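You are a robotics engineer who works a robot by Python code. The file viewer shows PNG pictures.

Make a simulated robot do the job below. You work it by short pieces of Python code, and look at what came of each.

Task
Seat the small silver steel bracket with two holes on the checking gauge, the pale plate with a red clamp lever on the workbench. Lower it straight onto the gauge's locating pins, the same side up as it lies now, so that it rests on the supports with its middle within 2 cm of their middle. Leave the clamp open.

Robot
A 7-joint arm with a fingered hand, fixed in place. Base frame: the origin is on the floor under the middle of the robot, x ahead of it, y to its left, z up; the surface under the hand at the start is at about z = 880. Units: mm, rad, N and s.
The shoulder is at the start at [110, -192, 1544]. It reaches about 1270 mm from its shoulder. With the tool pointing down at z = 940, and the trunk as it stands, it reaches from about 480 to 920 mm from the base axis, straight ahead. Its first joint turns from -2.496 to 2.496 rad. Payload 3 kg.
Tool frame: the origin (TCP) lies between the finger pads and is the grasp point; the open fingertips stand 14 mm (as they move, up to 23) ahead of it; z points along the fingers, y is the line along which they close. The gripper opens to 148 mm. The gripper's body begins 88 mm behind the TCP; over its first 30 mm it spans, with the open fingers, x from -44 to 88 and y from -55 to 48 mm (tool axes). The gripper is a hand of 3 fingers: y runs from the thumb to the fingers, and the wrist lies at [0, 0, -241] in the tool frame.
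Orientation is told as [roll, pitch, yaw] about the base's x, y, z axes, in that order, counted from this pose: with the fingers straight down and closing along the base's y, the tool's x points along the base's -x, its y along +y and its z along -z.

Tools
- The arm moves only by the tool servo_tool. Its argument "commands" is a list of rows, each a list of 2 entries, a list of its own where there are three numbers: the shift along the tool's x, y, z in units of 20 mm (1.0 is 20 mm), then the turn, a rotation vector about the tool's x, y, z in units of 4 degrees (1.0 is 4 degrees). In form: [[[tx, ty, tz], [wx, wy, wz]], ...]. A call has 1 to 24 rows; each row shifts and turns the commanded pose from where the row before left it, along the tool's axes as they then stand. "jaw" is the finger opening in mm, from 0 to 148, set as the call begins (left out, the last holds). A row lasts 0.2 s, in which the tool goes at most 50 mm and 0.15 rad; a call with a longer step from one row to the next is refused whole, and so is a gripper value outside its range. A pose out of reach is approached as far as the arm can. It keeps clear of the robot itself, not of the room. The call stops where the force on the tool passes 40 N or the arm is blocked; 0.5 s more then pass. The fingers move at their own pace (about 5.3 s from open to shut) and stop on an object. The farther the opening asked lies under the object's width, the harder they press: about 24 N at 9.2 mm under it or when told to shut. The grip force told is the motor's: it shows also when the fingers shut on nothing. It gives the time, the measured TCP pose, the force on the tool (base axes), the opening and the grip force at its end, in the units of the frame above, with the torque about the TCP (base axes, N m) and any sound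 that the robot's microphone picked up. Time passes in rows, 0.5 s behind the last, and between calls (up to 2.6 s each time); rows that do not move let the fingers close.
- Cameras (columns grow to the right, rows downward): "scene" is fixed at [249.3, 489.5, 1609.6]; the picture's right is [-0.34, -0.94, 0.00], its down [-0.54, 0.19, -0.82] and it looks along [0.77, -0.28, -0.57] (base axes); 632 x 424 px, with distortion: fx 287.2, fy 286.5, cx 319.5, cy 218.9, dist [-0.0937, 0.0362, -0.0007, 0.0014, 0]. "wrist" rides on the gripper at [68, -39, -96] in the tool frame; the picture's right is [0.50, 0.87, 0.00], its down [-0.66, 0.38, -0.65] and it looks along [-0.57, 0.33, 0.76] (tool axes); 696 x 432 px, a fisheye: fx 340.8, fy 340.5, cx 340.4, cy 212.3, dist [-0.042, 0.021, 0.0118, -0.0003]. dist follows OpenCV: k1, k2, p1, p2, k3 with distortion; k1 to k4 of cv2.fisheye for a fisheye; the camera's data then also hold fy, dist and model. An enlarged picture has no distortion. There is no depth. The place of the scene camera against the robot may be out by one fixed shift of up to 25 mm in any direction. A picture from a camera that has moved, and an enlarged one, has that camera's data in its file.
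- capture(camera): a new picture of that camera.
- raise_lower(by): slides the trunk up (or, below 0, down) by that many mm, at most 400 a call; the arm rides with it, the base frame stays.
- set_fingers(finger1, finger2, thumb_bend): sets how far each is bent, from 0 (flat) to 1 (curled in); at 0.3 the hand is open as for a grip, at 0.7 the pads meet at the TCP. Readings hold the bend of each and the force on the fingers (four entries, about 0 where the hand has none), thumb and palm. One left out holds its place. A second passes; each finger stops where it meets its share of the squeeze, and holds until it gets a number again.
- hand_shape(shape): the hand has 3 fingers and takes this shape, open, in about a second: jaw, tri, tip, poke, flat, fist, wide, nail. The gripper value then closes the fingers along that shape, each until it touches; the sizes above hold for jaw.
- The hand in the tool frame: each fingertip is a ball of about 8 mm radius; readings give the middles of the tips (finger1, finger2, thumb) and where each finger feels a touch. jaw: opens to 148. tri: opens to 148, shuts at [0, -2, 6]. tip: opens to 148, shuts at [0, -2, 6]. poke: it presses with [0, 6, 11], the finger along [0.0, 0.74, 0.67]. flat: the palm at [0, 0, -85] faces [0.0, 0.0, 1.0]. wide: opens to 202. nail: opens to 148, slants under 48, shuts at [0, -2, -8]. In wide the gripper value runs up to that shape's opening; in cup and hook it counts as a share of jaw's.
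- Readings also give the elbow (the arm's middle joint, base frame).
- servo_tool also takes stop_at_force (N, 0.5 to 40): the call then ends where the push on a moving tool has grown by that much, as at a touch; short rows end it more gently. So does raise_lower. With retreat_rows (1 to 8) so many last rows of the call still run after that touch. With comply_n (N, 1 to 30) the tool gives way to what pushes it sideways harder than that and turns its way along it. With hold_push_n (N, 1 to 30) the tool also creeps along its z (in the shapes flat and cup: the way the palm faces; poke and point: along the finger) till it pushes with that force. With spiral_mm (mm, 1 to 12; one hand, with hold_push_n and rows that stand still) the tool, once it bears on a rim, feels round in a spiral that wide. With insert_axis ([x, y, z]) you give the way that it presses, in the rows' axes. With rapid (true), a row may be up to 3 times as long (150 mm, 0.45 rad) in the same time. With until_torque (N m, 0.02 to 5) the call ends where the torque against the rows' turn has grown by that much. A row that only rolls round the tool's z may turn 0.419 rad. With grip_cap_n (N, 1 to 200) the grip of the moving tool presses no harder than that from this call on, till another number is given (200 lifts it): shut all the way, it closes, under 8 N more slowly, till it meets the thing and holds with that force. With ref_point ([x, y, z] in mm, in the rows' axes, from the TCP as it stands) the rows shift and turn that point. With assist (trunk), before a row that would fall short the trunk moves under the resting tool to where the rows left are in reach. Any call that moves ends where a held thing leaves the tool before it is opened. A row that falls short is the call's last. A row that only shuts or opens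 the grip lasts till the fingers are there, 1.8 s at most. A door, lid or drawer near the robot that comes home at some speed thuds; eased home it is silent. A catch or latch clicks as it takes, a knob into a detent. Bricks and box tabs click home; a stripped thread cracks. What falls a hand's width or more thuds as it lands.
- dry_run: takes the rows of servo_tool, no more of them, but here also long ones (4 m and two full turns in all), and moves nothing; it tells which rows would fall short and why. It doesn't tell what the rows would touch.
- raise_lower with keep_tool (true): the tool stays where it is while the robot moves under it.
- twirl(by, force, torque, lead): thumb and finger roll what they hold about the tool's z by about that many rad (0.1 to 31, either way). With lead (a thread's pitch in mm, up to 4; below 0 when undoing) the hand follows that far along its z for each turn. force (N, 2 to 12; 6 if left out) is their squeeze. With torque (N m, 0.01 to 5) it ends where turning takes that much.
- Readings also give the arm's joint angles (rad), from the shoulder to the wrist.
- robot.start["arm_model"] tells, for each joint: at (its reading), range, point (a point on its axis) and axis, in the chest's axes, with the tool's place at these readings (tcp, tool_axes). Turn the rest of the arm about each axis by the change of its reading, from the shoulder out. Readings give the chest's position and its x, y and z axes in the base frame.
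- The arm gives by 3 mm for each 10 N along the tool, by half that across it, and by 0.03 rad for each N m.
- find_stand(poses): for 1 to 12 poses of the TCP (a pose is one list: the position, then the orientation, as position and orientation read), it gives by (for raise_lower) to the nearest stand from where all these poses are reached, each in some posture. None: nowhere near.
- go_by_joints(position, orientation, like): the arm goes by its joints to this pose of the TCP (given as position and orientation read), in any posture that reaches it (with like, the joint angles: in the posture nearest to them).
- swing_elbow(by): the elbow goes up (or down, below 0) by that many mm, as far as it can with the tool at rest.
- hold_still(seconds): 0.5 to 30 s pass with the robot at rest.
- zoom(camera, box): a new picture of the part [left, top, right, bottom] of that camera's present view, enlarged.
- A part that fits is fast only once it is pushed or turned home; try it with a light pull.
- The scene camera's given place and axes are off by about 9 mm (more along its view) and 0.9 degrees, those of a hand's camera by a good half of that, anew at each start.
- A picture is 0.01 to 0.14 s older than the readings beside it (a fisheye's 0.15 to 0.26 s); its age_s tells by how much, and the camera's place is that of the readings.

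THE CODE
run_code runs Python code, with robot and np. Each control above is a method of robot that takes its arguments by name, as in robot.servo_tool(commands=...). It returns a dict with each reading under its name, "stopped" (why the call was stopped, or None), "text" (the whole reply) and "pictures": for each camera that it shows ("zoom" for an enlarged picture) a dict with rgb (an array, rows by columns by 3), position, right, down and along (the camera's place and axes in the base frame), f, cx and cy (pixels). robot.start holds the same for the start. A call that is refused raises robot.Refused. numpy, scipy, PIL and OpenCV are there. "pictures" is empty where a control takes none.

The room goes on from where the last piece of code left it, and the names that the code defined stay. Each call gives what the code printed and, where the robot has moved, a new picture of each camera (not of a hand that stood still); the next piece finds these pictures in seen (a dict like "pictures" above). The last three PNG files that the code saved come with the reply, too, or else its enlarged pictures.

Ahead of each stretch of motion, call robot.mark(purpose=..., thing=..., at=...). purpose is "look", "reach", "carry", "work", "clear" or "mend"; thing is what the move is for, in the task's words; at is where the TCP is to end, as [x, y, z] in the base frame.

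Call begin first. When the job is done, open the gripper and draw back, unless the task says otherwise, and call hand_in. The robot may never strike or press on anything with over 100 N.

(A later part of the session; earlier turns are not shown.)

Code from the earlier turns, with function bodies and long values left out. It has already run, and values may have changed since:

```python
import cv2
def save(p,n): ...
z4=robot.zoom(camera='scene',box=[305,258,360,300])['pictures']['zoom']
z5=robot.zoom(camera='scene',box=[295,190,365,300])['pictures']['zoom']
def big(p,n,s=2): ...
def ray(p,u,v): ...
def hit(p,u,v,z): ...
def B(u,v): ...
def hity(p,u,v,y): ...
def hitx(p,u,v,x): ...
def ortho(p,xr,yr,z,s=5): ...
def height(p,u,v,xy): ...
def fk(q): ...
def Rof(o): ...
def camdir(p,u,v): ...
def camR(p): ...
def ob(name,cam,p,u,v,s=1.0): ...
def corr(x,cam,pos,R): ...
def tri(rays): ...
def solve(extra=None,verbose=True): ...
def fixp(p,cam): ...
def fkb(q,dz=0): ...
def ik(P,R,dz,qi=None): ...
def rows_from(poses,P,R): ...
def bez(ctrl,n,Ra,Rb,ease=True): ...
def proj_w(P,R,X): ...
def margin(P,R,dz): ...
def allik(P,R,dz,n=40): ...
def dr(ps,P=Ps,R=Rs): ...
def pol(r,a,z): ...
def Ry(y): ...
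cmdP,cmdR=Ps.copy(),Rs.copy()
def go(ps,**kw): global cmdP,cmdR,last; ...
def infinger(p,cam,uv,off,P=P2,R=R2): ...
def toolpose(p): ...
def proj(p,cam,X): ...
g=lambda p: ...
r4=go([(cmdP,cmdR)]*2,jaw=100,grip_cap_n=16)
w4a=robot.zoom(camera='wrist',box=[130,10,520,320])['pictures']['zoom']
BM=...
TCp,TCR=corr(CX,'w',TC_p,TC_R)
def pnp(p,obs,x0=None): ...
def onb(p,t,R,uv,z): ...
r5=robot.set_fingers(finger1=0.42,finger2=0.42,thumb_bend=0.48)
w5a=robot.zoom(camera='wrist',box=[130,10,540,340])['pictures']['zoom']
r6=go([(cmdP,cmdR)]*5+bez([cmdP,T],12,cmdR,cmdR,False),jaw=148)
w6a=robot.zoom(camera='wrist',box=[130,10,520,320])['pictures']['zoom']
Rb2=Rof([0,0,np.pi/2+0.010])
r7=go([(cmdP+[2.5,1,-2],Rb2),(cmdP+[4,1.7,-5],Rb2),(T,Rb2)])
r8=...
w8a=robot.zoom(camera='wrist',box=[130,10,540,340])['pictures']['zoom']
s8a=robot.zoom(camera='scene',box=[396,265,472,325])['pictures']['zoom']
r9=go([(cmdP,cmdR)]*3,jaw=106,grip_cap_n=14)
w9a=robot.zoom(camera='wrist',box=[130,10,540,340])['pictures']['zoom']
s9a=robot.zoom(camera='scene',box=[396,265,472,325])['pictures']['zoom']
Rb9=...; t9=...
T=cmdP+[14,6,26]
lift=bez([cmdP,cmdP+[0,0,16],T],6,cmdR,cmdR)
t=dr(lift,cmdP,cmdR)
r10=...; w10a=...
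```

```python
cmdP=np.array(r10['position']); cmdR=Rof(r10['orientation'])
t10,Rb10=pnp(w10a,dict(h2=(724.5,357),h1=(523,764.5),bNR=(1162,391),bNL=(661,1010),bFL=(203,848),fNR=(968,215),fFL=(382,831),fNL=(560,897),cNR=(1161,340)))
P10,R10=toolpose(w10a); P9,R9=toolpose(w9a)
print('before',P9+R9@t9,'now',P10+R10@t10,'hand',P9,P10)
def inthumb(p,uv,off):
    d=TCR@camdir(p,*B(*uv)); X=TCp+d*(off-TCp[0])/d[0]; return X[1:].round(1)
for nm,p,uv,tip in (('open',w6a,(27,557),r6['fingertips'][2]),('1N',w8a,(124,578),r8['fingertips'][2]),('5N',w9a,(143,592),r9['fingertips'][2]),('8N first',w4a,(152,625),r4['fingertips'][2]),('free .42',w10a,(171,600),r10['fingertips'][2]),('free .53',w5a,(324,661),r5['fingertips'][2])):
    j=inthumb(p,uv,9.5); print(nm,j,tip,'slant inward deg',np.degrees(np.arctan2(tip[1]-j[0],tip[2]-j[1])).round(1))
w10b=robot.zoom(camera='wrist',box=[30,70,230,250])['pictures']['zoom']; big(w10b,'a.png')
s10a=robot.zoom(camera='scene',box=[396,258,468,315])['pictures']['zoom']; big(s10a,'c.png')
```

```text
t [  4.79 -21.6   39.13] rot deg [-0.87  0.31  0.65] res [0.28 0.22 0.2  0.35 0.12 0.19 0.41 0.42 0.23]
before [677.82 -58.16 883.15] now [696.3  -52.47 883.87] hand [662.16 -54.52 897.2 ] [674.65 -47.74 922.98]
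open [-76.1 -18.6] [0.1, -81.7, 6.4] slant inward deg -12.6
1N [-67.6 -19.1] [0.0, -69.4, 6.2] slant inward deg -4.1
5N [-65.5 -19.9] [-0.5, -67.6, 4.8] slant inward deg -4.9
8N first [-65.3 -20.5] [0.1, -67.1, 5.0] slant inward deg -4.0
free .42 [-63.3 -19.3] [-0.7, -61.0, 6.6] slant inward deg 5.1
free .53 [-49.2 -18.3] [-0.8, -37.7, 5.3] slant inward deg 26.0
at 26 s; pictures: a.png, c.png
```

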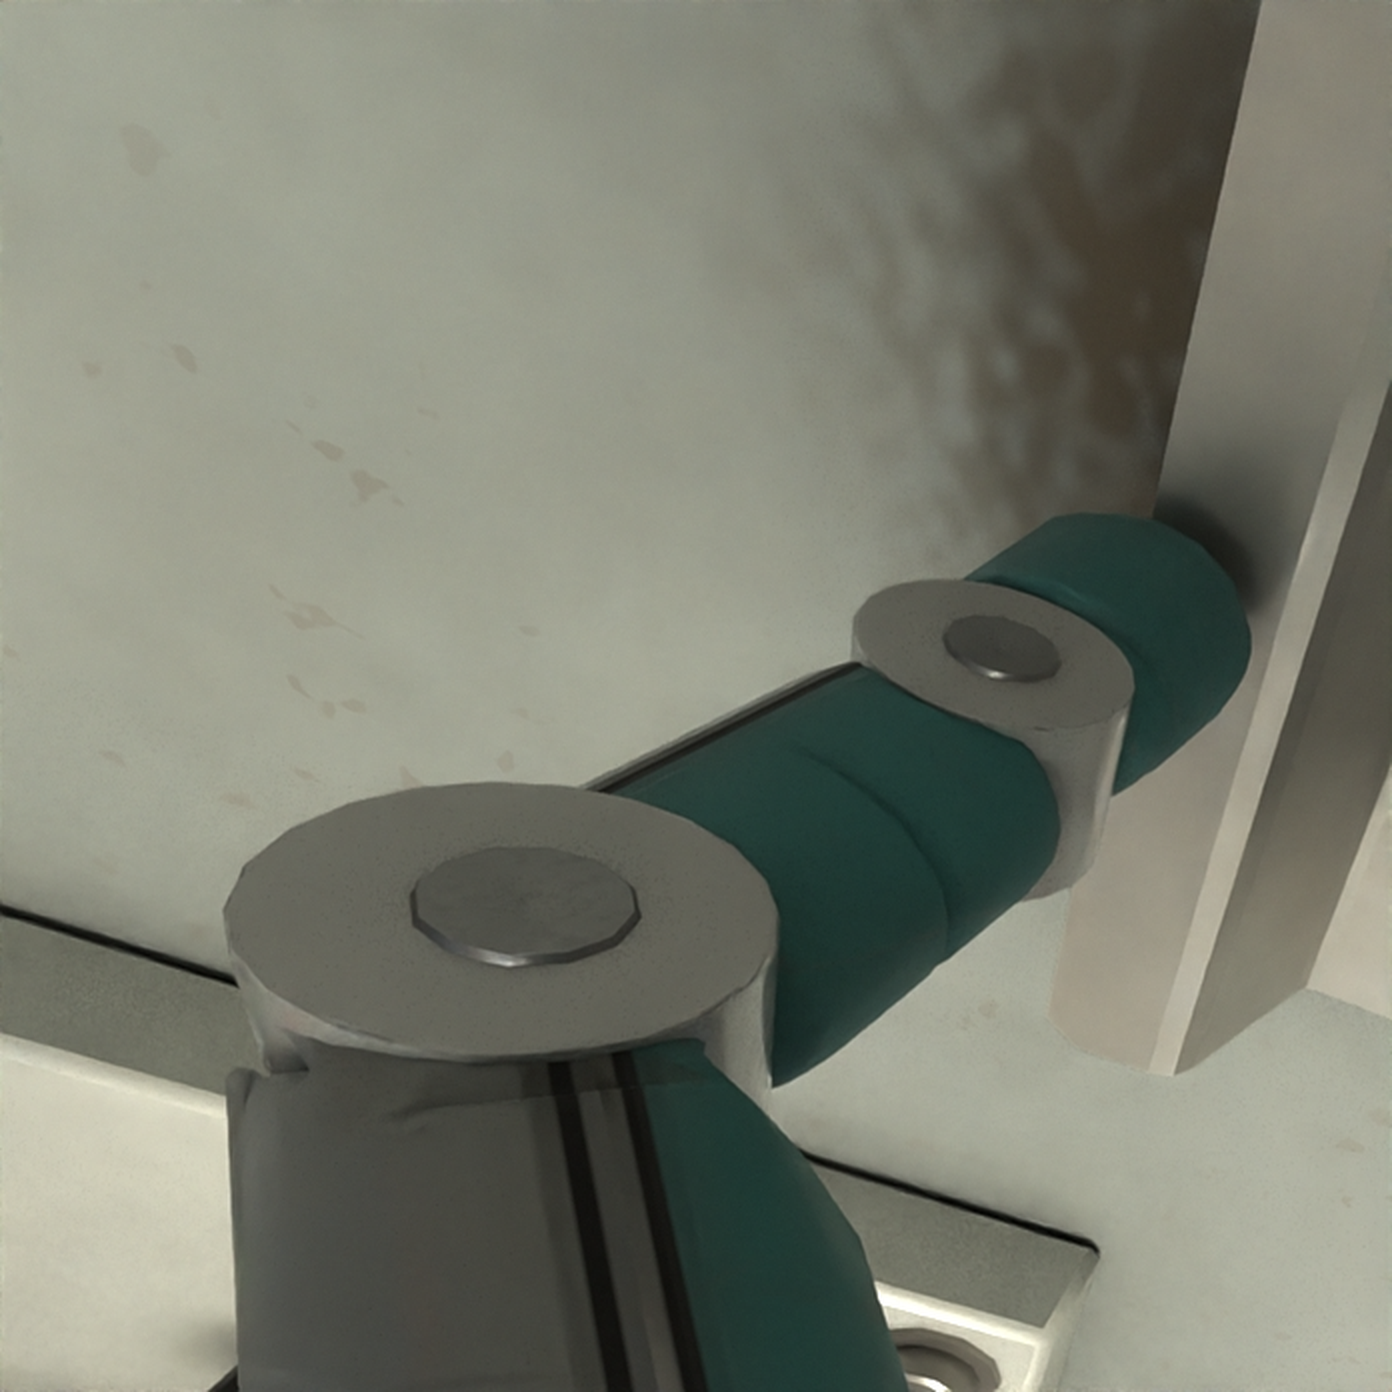

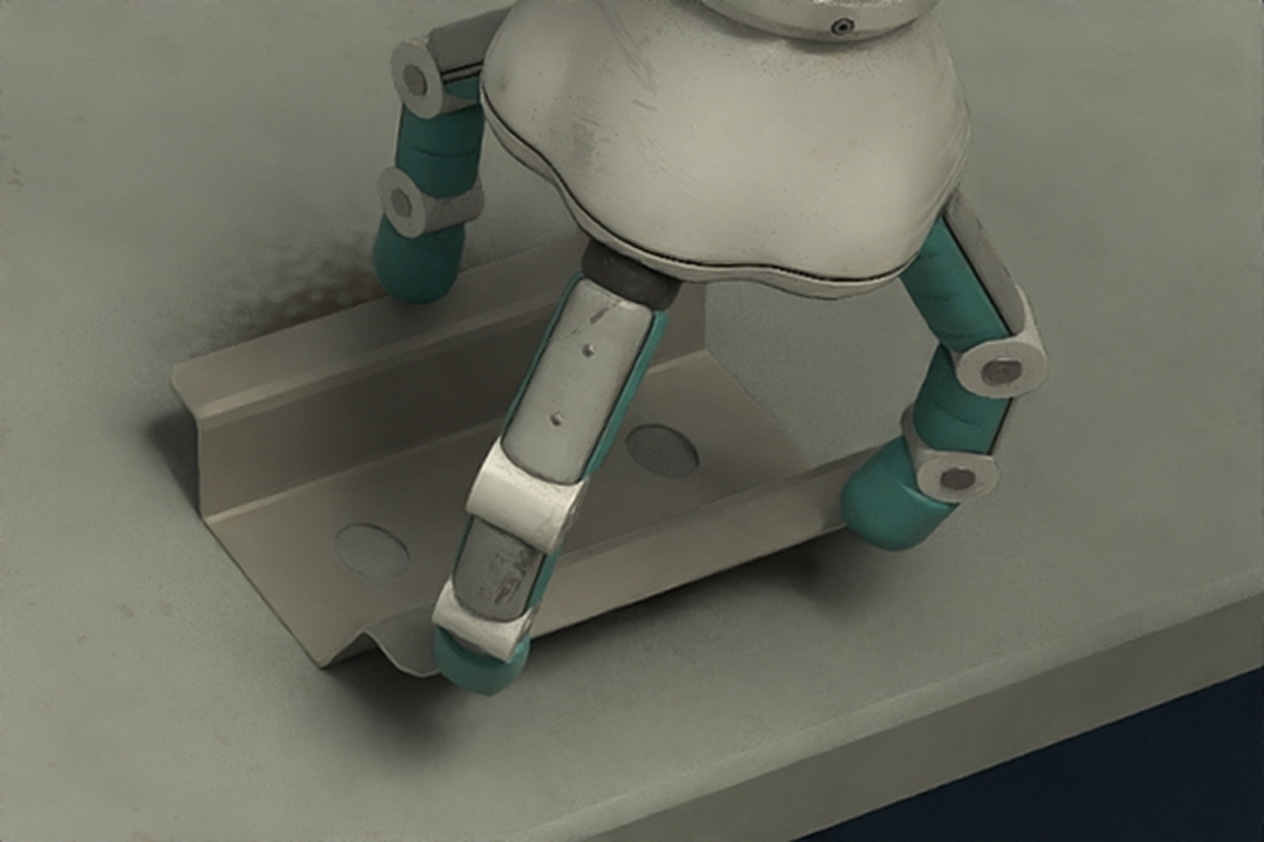

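```python
w11a=robot.zoom(camera='wrist',box=[130,10,540,340])['pictures']['zoom']
def fit_holes(p,t,R,show=None):
    # refine the two hole outlines near where the pose (t,R) puts them
    img=cv2.GaussianBlur(cv2.cvtColor(p['rgb'],cv2.COLOR_RGB2GRAY).astype('f4'),(0,0),0.8); out={}
    for n in ('h1','h2'):
        th=np.linspace(0,2*np.pi,72,endpoint=False); best=None
        def ring(rad):
            X=(t+(np.array(BM[n])+rad*np.c_[np.cos(th),np.sin(th),0*th])@R.T-TCp)@TCR
            return np.c_[X[:,0]/X[:,2]*p['f']+p['cx'],X[:,1]/X[:,2]*p['f']+p['cy']]
        a,b=ring(7.3),ring(8.4); c=ring(0)[0]
        S=lambda q: cv2.remap(img,q[:,0][None].astype('f4'),q[:,1][None].astype('f4'),cv2.INTER_LINEAR)[0]
        sc=np.array([[np.sqrt(np.abs(S(b+[dx,dy])-S(a+[dx,dy]))).mean() for dx in np.arange(-25,25.1,.5)] for dy in np.arange(-25,25.1,.5)])
        iy,ix=np.unravel_index(cv2.GaussianBlur(sc,(0,0),1.5).argmax(),sc.shape)
        out[n]=tuple((c+[ix*.5-25,iy*.5-25]+0.5)*2-0.5)
    return out
print(fit_holes(w10a,t10,Rb10),fit_holes(w11a,t10,Rb10),toolpose(w11a)[0])
print(robot.dry_run(commands=[[[0,0,0],[0,0,0]]])['text'])
big(w11a,'a.png')
```

```text
{'h1': (np.float64(522.9631785801178), np.float64(765.1825270353843)), 'h2': (np.float64(724.4625029232168), np.float64(358.99468918117924))} {'h1': (np.float64(522.9631785801178), np.float64(765.1825270353843)), 'h2': (np.float64(724.4625029232168), np.float64(359.99468918117924))} [674.65 -47.74 922.98]
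every row is in reach
fingertips at the last pose, as now bent (base frame): [[646.0, -101.0, 917.0], [646.0, 3.0, 916.0], [737.0, -49.0, 917.0]]
at 26 s; pictures: scene, wrist, a.png
```

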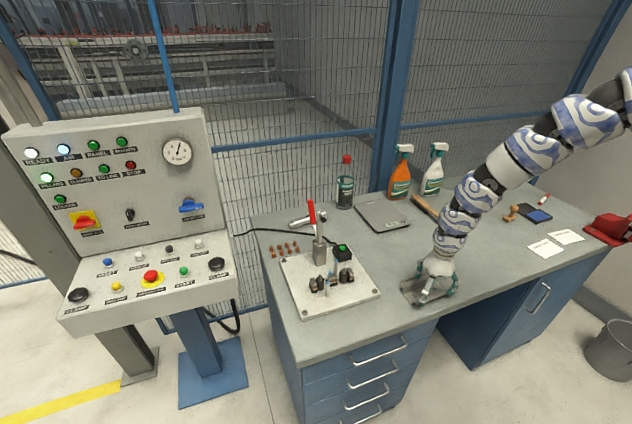

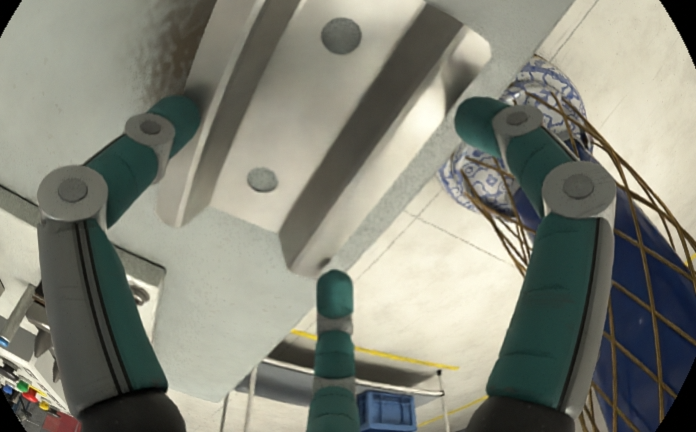

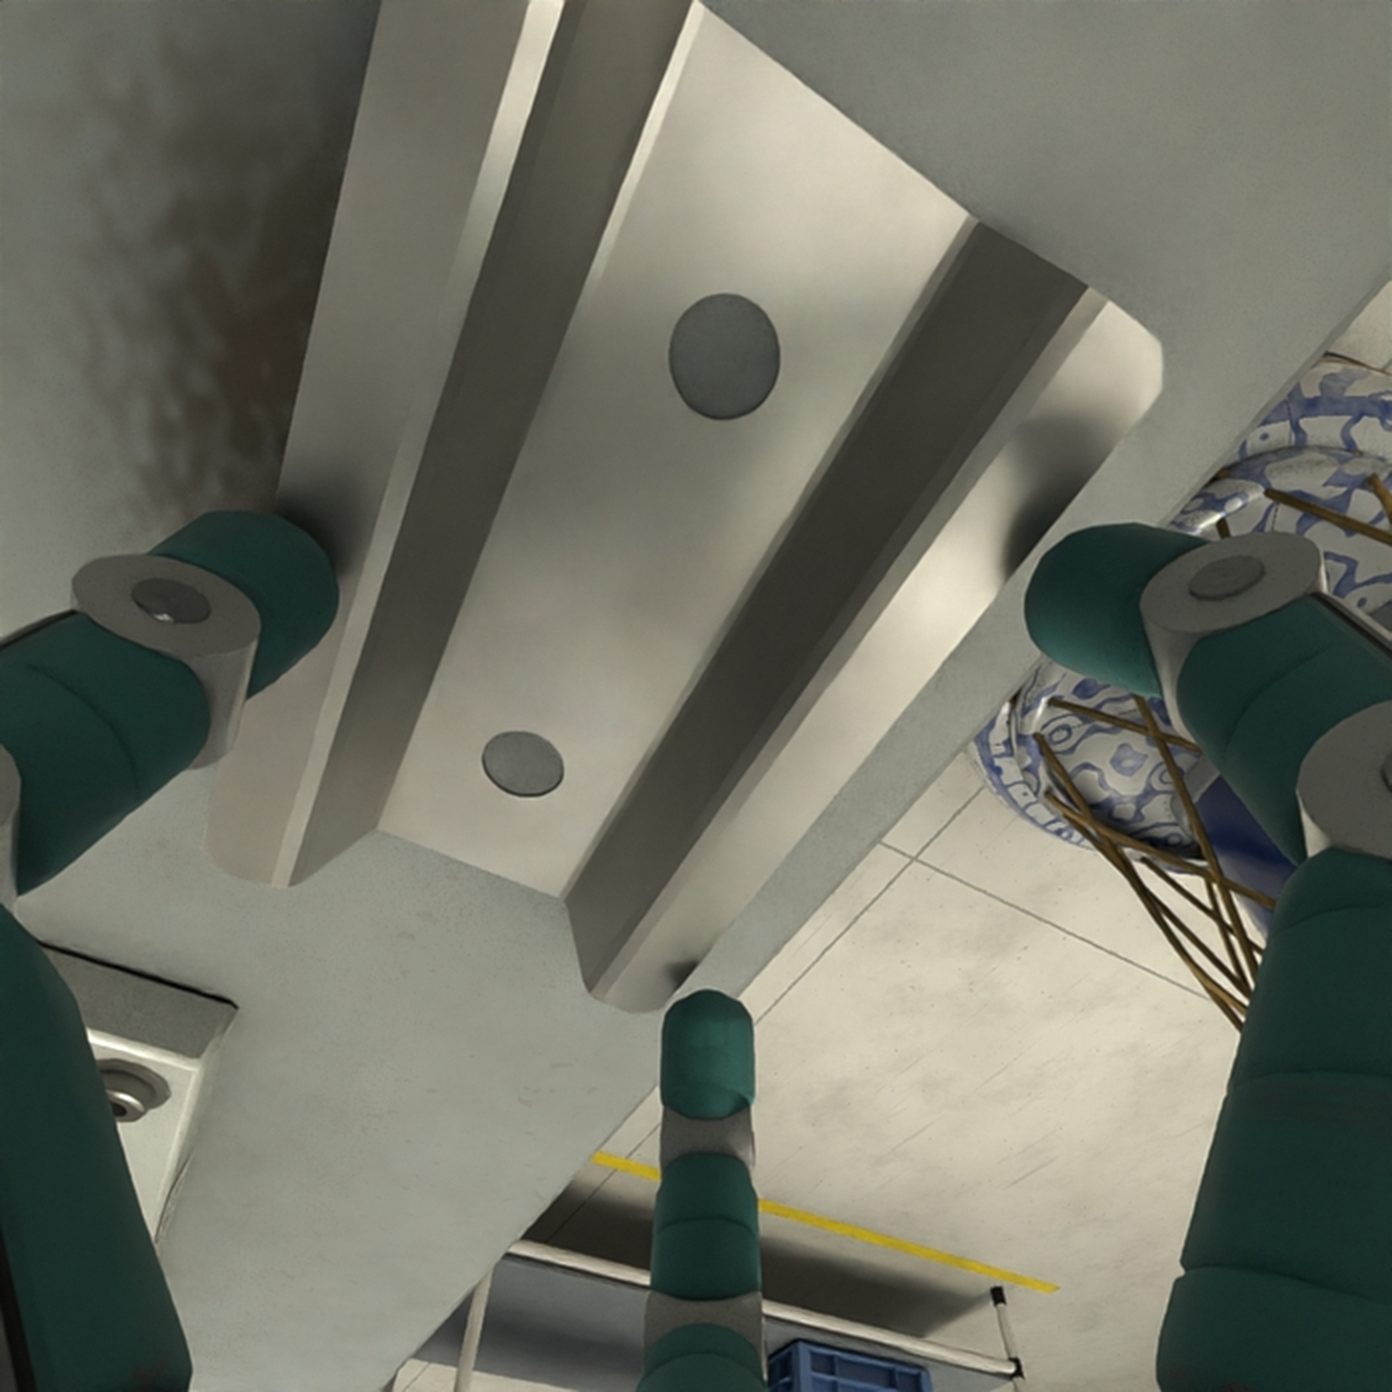

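```python
T=np.array([cmdP[0]-0.5,cmdP[1]+1.0,896.0]); Rb3=Rof([0,0,np.pi/2+0.012])
robot.mark(purpose='mend',thing='small silver steel bracket',at=list(map(float,T)))
r12=go([(cmdP,cmdR)]*6+bez([cmdP,T],7,cmdR,Rb3),jaw=148)
if not r12['stopped'] and max(r12['finger forces'])<1:
    robot.mark(purpose='reach',thing='small silver steel bracket',at=list(map(float,T)))
    r13=go([(cmdP,cmdR)]*2,jaw=99,grip_cap_n=18)
    r14=robot.hold_still(seconds=1.5); print(r14['text'])
w14a=robot.zoom(camera='wrist',box=[130,10,540,340])['pictures']['zoom']; big(w14a,'a.png')
s14a=robot.zoom(camera='scene',box=[394,260,470,320])['pictures']['zoom']; big(s14a,'c.png')
```

```text
clock: 29.6
position: [675.3, -47.2, 896.1]
orientation: [-0.001, 0.0, 1.586]
force: [-0.6, 0.6, 0.0]
torque: [0.03, -0.02, -0.02]
gripper_width: 146.8
grasp_force: 0.2
shape: jaw
bend: [0.3, 0.3, 0.3]
finger forces: [0.0, 0.1, 0.0, 0.0, 0.0, 0.0]
fingertips: [[69.4, 40.5, 5.7], [-71.2, 41.1, 5.6], [0.0, -81.0, 5.6]]
joint angles: [0.545, 0.494, -0.559, -0.243, -0.147, -0.188, -2.459]
elbow: [576.7, -125.9, 1414.9]
joints allow a turn about the tool's z of: [5.585, -0.524]
trunk travel left (down, up): [-862.0, 28.0]
chest position: [4.3, -2.1, 1659.7]
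chest axes: [[1.0, 0.0001, -0.002], [-0.0001, 1.0, 0.0011], [0.002, -0.0011, 1.0]]
clock: 31.4
position: [675.5, -47.2, 895.8]
orientation: [0.001, -0.002, 1.586]
force: [0.3, 0.2, 0.4]
mean force: [0.18, 0.0, 0.22]
torque: [-0.05, 0.05, 0.01]
gripper_width: 94.7
grasp_force: 1.9
shape: jaw
bend: [0.47, 0.46, 0.41]
finger forces: [5.7, 4.9, 0.0, 0.0, 9.6, 0.1]
fingertips: [[43.5, 29.3, 5.6], [-43.0, 28.3, 5.9], [0.5, -69.0, 4.5]]
touch: [[53.8, 26.9, -13.9], [-52.3, 27.3, -14.0], [0.1, -63.9, -11.2]]
joint angles: [0.545, 0.494, -0.559, -0.243, -0.147, -0.188, -2.459]
elbow: [578.6, -126.2, 1413.5]
joints allow a turn about the tool's z of: [5.585, -0.524]
trunk travel left (down, up): [-862.0, 28.0]
chest position: [4.4, -2.2, 1659.6]
chest axes: [[1.0, 0.0, -0.0021], [0.0, 1.0, 0.0012], [0.0021, -0.0012, 1.0]]
clock: 32.9
position: [675.5, -47.2, 895.8]
orientation: [-0.001, -0.002, 1.586]
force: [-0.4, -0.1, -0.1]
mean force: [-0.14, 0.15, 0.06]
torque: [0.01, 0.01, 0.02]
gripper_width: 99.3
grasp_force: 0.7
shape: jaw
bend: [0.45, 0.44, 0.4]
finger forces: [2.7, 2.7, 0.1, 0.1, 5.3, 0.1]
fingertips: [[46.6, 30.6, 6.3], [-46.0, 30.2, 6.5], [0.3, -67.8, 4.8]]
touch: [[55.3, 27.8, -12.8], [-56.6, 28.8, -13.6], [-0.7, -61.8, -10.3]]
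joint angles: [0.545, 0.494, -0.559, -0.243, -0.147, -0.188, -2.459]
elbow: [578.6, -126.2, 1413.5]
trunk travel left (down, up): [-862.0, 28.0]
chest position: [4.4, -2.2, 1659.6]
chest axes: [[1.0, 0.0, -0.0021], [0.0, 1.0, 0.0012], [0.0021, -0.0012, 1.0]]
at 33 s; pictures: scene, wrist, a.png, c.png
```

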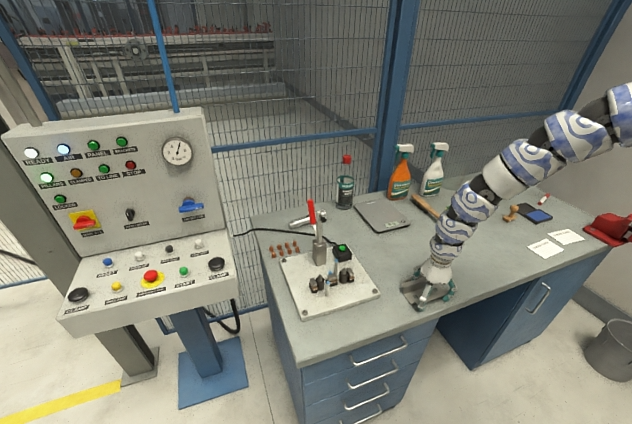

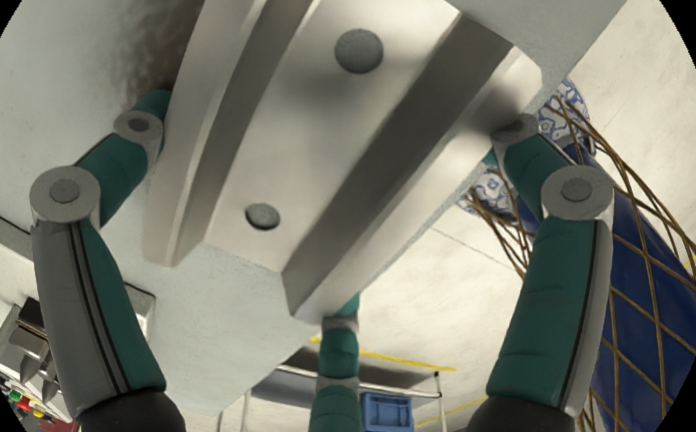

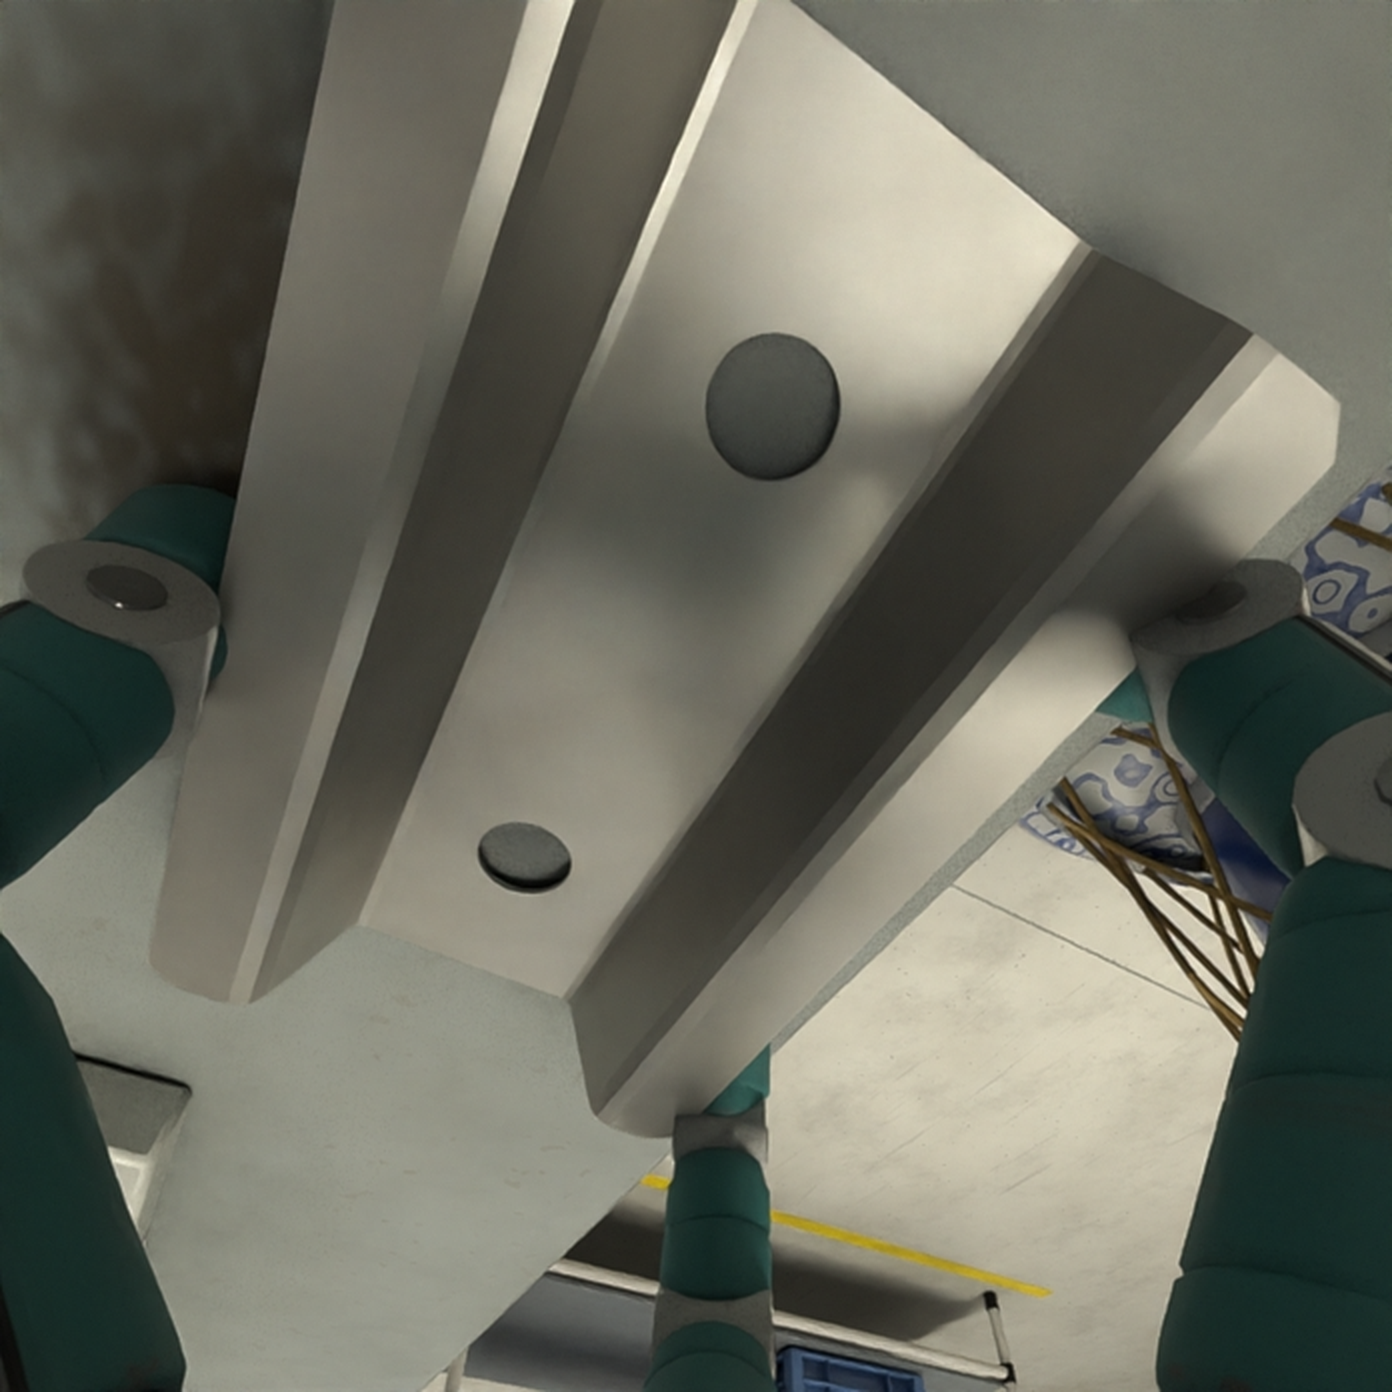

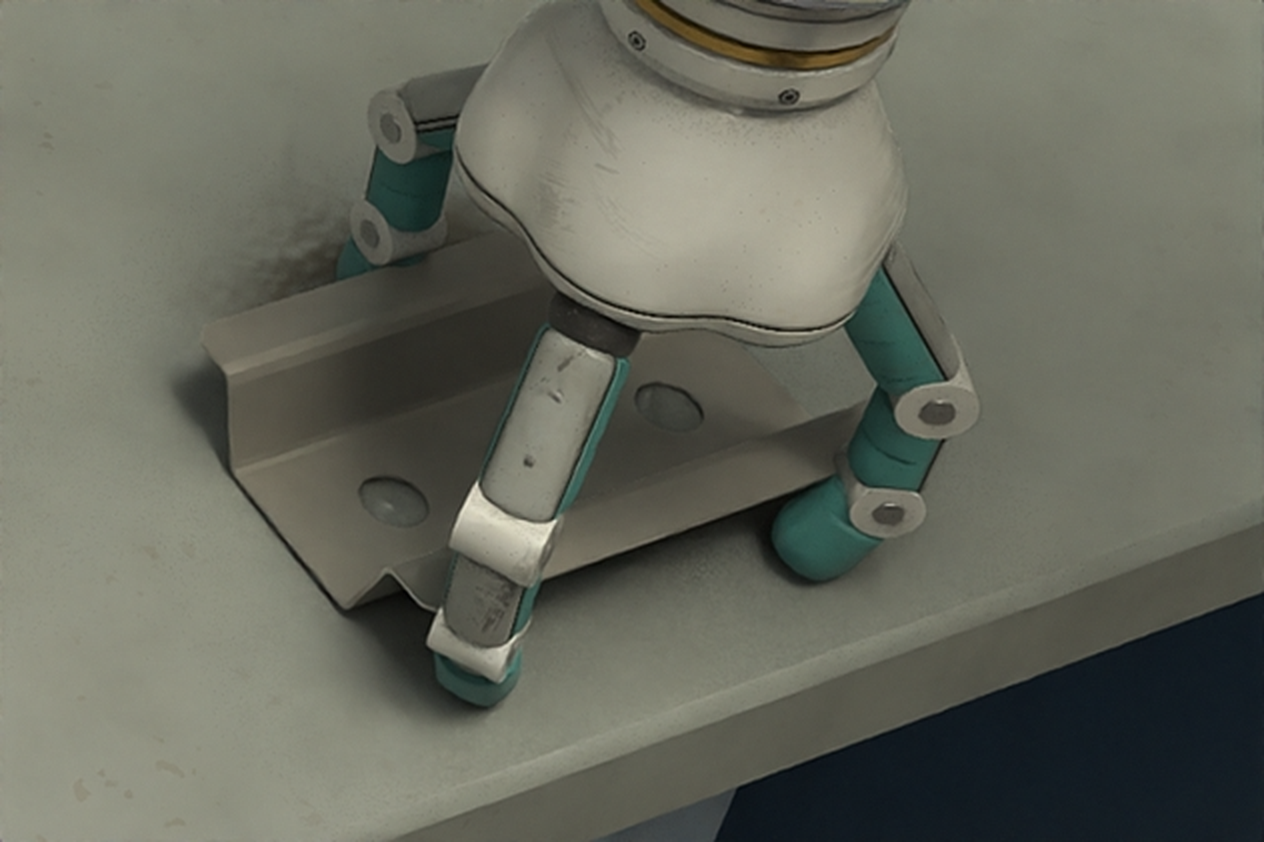

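```python
robot.mark(purpose='reach',thing='small silver steel bracket',at=list(map(float,cmdP)))
r15=go([(cmdP,cmdR)]*7,jaw=89,grip_cap_n=18)
w15a=robot.zoom(camera='wrist',box=[130,10,550,340])['pictures']['zoom']; big(w15a,'a.png')
```

```text
clock: 35.2
position: [675.5, -47.2, 895.8]
orientation: [0.001, -0.002, 1.586]
force: [0.2, -0.1, 0.1]
mean force: [-0.06, 0.16, 0.11]
torque: [0.01, 0.03, 0.02]
gripper_width: 93.8
grasp_force: 9.5
shape: jaw
bend: [0.47, 0.46, 0.41]
finger forces: [4.9, 5.0, 0.0, 0.0, 10.1, 0.0]
fingertips: [[41.7, 29.3, 6.0], [-43.2, 29.5, 6.1], [0.3, -69.0, 5.4]]
touch: [[53.1, 27.4, -13.0], [-52.9, 26.9, -14.0], [-0.4, -62.3, -11.3]]
joint angles: [0.545, 0.494, -0.559, -0.243, -0.147, -0.188, -2.459]
elbow: [578.6, -126.2, 1413.5]
joints allow a turn about the tool's z of: [5.585, -0.524]
trunk travel left (down, up): [-862.0, 28.0]
chest position: [4.4, -2.2, 1659.6]
chest axes: [[1.0, 0.0, -0.0021], [0.0, 1.0, 0.0012], [0.0021, -0.0012, 1.0]]
at 35 s; pictures: scene, wrist, a.png
```

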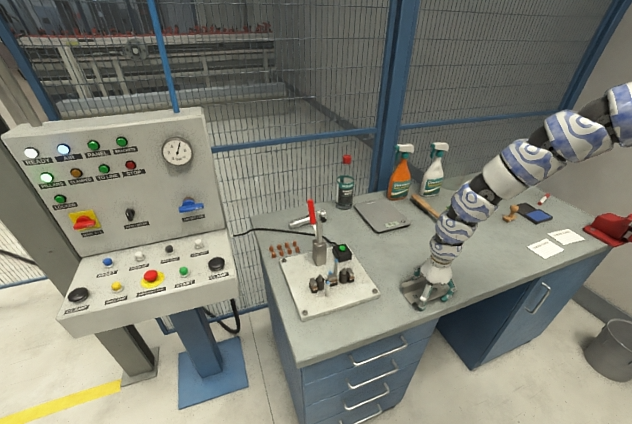

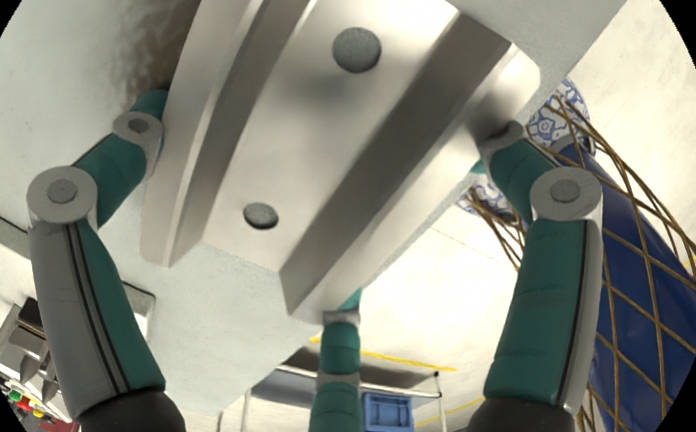

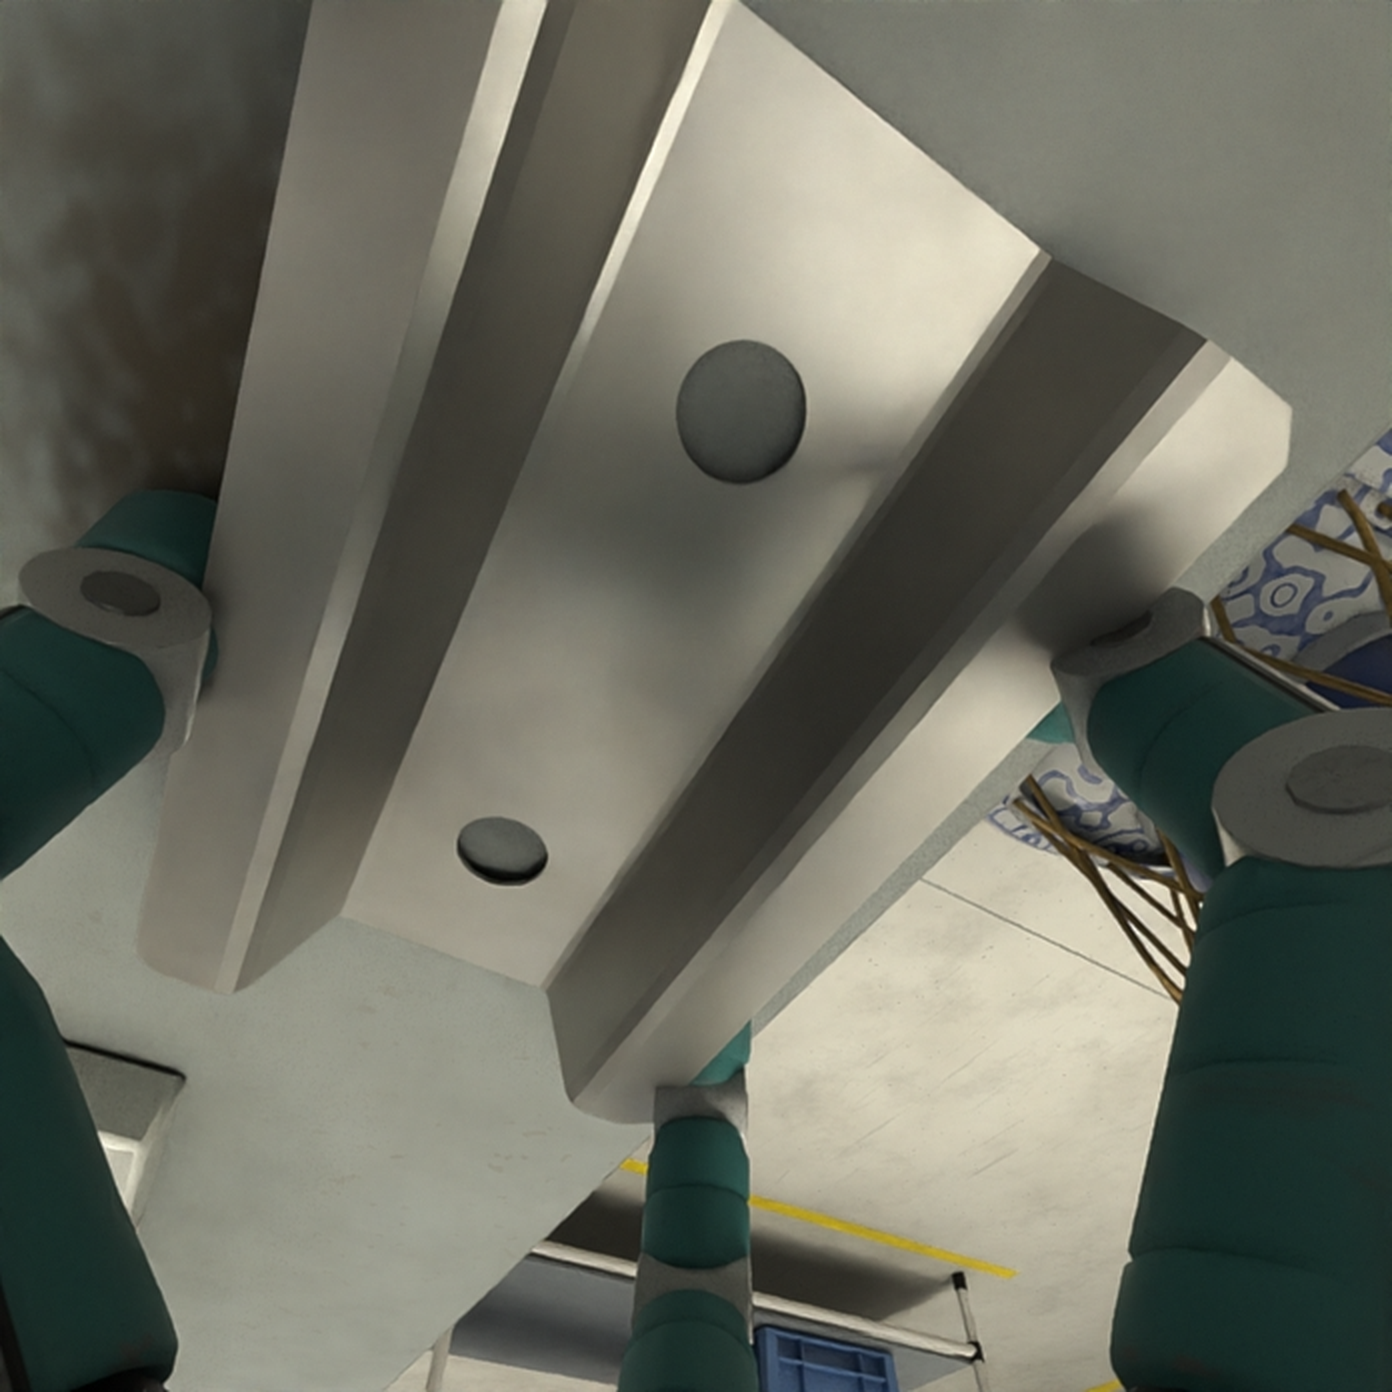

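```python
t15,Rb15=pnp(w15a,dict(h2=(741.5,412),h1=(502.5,851),bNR=(1288,468),bFL=(136,953),fNR=(1040,249),fFL=(348,917),fNL=(540,988),cNR=(1291,408)))
for k,t in zip(('f1','f2','th'),r15['fingertips']): print(k,Rb15.T@(np.array(t)-t15))
robot.mark(purpose='carry',thing='small silver steel bracket',at=[801,226,950])
r16=go(bez([cmdP,cmdP+[1,0,12]],5,cmdR,cmdR))
w16a=robot.zoom(camera='wrist',box=[130,10,550,340])['pictures']['zoom']; big(w16a,'a.png')
print(fit_holes(w15a,t15,Rb15),fit_holes(w16a,t15,Rb15))
```

```text
t [  7.14 -17.69  11.62] rot deg [-0.33  0.99  0.24] res [0.34 0.27 0.29 0.18 0.06 0.6  0.22 0.12]
f1 [-47.22 -34.39   4.61]
f2 [-47.07  50.51   5.  ]
th [51.22  6.59  7.15]
clock: 36.8
position: [676.3, -46.5, 909.0]
orientation: [0.001, -0.002, 1.586]
force: [0.3, -0.5, -0.8]
torque: [0.03, 0.05, 0.0]
gripper_width: 90.4
grasp_force: 3.0
shape: jaw
bend: [0.48, 0.49, 0.41]
finger forces: [6.3, 5.8, 0.1, 0.1, 12.0, 0.0]
fingertips: [[39.5, 28.9, 6.1], [-38.7, 29.1, 6.3], [0.4, -68.5, 4.7]]
touch: [[50.6, 28.3, -13.4], [-49.8, 26.6, -12.8], [-0.1, -61.7, -9.2]]
joint angles: [0.583, 0.503, -0.592, -0.239, -0.103, -0.195, -2.47]
elbow: [574.3, -127.3, 1419.6]
joints allow a turn about the tool's z of: [5.585, -0.524]
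trunk travel left (down, up): [-862.0, 28.0]
chest position: [4.4, -2.3, 1659.6]
chest axes: [[1.0, 0.0, -0.0021], [0.0, 1.0, 0.0012], [0.0021, -0.0012, 1.0]]
{'h1': (np.float64(501.4249471393051), np.float64(851.239938976492)), 'h2': (np.float64(741.2708476636212), np.float64(415.1538794618685))} {'h1': (np.float64(503.4249471393051), np.float64(853.239938976492)), 'h2': (np.float64(744.2708476636212), np.float64(420.1538794618685))}
at 37 s; pictures: scene, wrist, a.png
```

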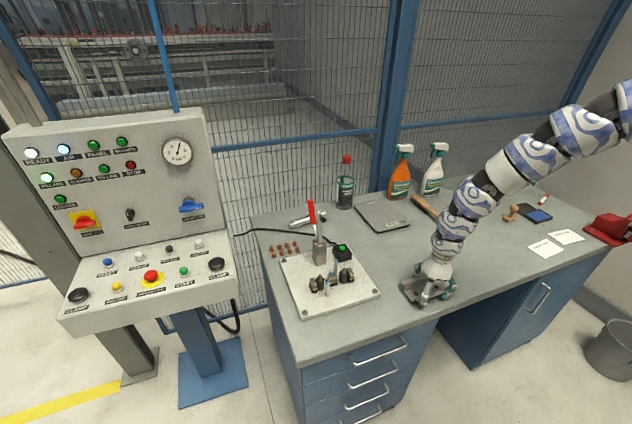

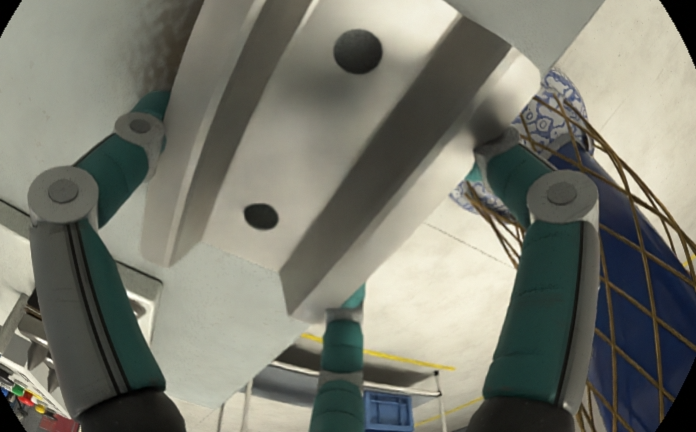

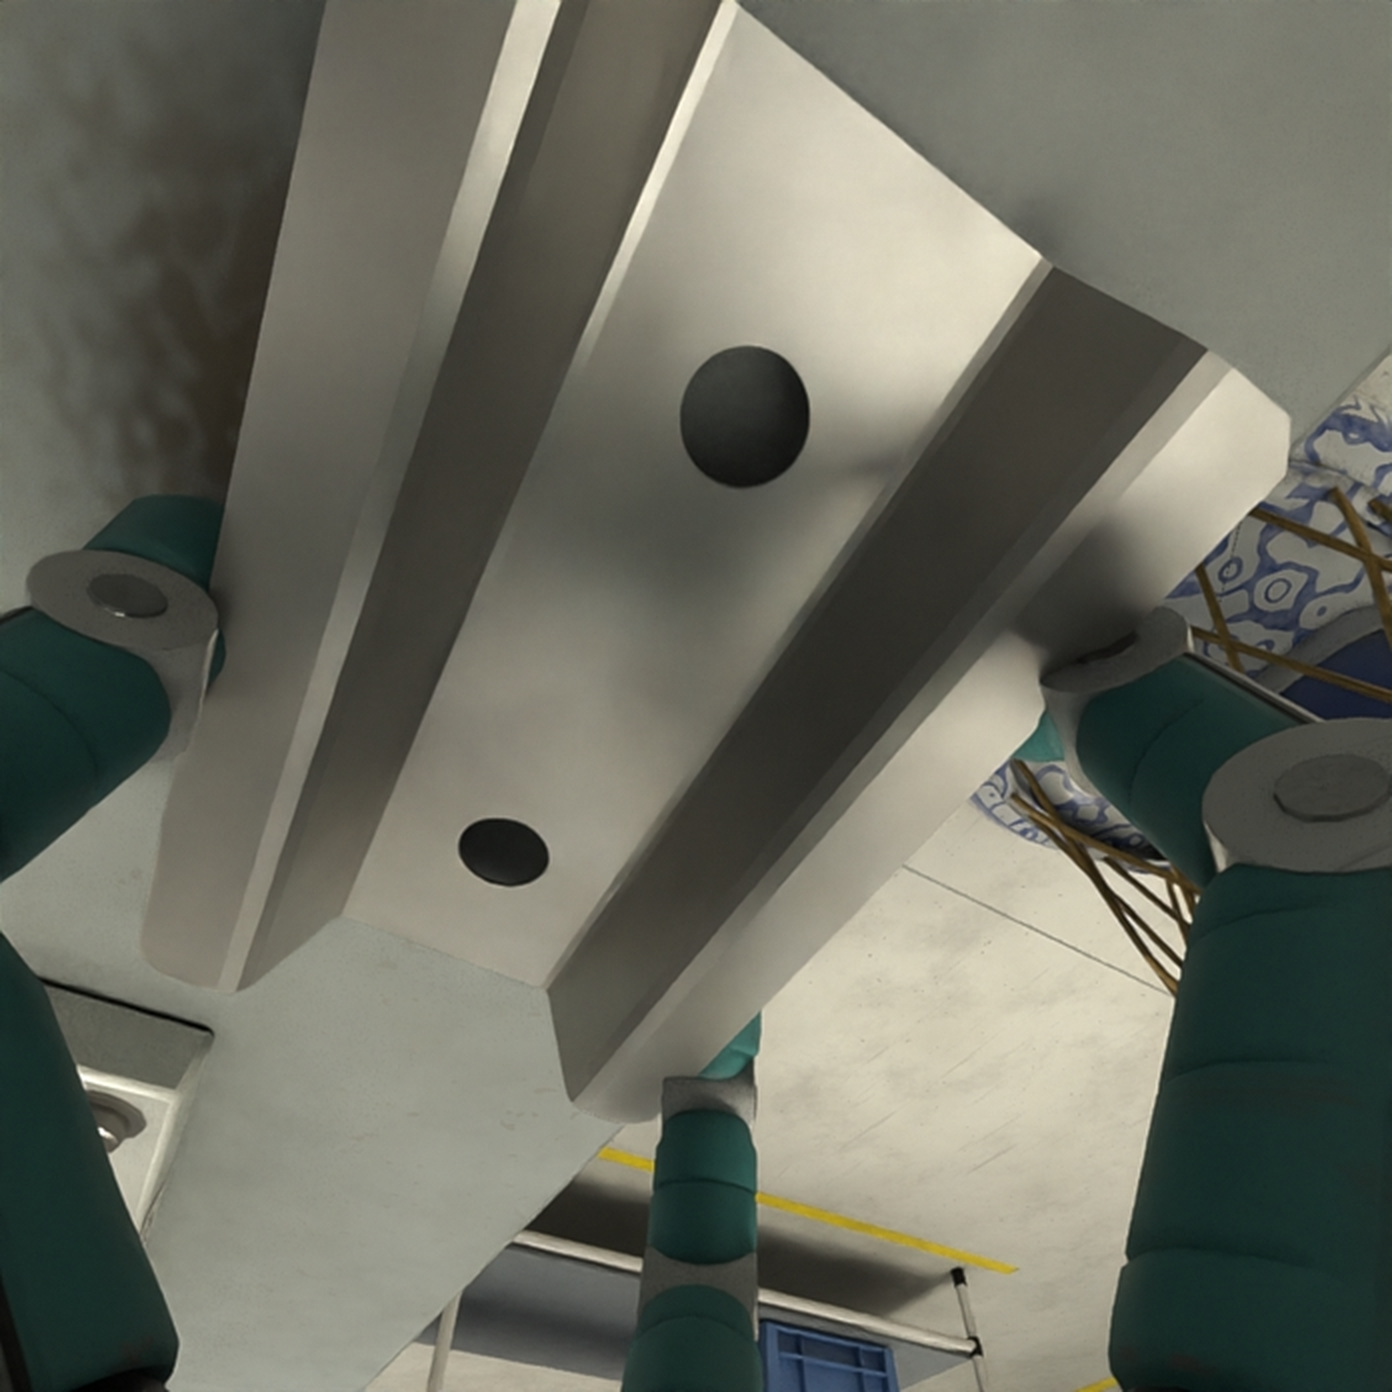

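```python
t16,Rb16=pnp(w16a,dict(h2=(745,416.5),h1=(504,852),bNR=(1286,476),bFL=(140,952),fNR=(1042,259),fFL=(350,917),fNL=(541,988),cNR=(1289,417),fFR=(740,9)))
for t,R in ((t15,Rb15),(t16,Rb16)): print('far',t+R@np.array([45,7,23.6]),'near',t+R@np.array([-45,7,23.6]))
M=np.array([758,128,992.])
carry=bez([cmdP,cmdP+[12,15,65],[725,55,992],M],12,cmdR,cmdR)
print(dr(carry+[(M+[0,0,d],cmdR) for d in (40,80,120,150)]+[([800,227,985+150],cmdR),([800,227,945+150],cmdR),([806,231,945+150],cmdR)],cmdP,cmdR))
for p,_ in carry: print(p.round(0),end=' ')
q=fixp(z4,'s'); print('\nsupport top',height(q,*B(620,355),(817.3,220)),'short sensor',hit(q,*B(582,291),936))
q=fixp(z5,'s'); print('spindle',hity(q,*B(582,227),220.5),'base',hit(q,*B(566,572),899))
```

```text
t [  6.77 -16.97  12.27] rot deg [-0.12  0.96 -0.09] res [0.48 0.34 0.28 0.14 0.08 0.61 0.18 0.12 0.22]
far [ -0.18 -63.06 -11.16] near [  0.19  26.92 -12.71]
far [ -0.21 -62.38 -10.56] near [ -0.35  27.61 -12.07]
every row is in reach
[678. -46. 915.] [682. -40. 928.] [688. -27. 946.] [696. -11. 959.] [704.   7. 970.] [713.  26. 977.] [722.  46. 983.] [731.  66. 987.] [740.  87. 990.] [749. 107. 991.] [755. 121. 992.] [758. 128. 992.] 
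support top [817.32 220.04 937.48] short sensor [833.21 219.87 936.  ]
spindle [ 898.22  220.5  1097.49] base [908.36 219.64 899.  ]
at 37 s; pictures: scene, wrist
```

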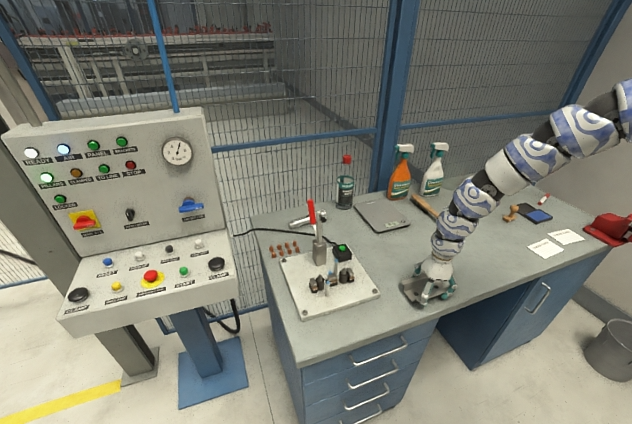

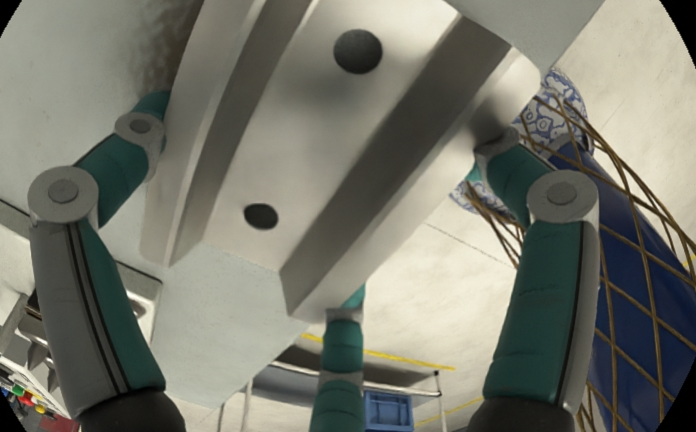

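```python
robot.mark(purpose='carry',thing='small silver steel bracket',at=[801,226,950])
r17=go(carry)
w17a=robot.zoom(camera='wrist',box=[130,10,550,340])['pictures']['zoom']; big(w17a,'a.png')
s17a=robot.zoom(camera='scene',box=[305,235,400,305])['pictures']['zoom']; big(s17a,'c.png')
print(fit_holes(w17a,t16,Rb16))
```

```text
clock: 39.9
position: [757.6, 128.5, 992.4]
orientation: [-0.002, 0.0, 1.584]
force: [0.2, 1.0, -2.0]
torque: [0.0, 0.03, 0.01]
gripper_width: 89.9
grasp_force: 8.2
shape: jaw
bend: [0.49, 0.49, 0.41]
finger forces: [7.7, 7.9, 0.0, 0.0, 15.6, 0.0]
fingertips: [[38.1, 29.1, 4.8], [-38.6, 27.2, 5.0], [0.4, -68.5, 4.7]]
touch: [[48.8, 28.2, -12.6], [-50.0, 28.1, -13.5], [-0.3, -62.4, -9.9]]
joint angles: [0.159, 0.482, -0.415, -0.112, -0.113, -0.346, -2.428]
elbow: [599.1, -5.0, 1443.5]
joints allow a turn about the tool's z of: [5.934, -0.524]
trunk travel left (down, up): [-862.0, 28.0]
chest position: [3.5, -1.9, 1659.6]
chest axes: [[1.0, 0.0, -0.0022], [0.0, 1.0, 0.0006], [0.0022, -0.0006, 1.0]]
{'h1': (np.float64(510.7784789969935), np.float64(848.8170473833063)), 'h2': (np.float64(750.0439767004259), np.float64(419.7292439606721))}
at 40 s; pictures: scene, wrist, a.png, c.png
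```

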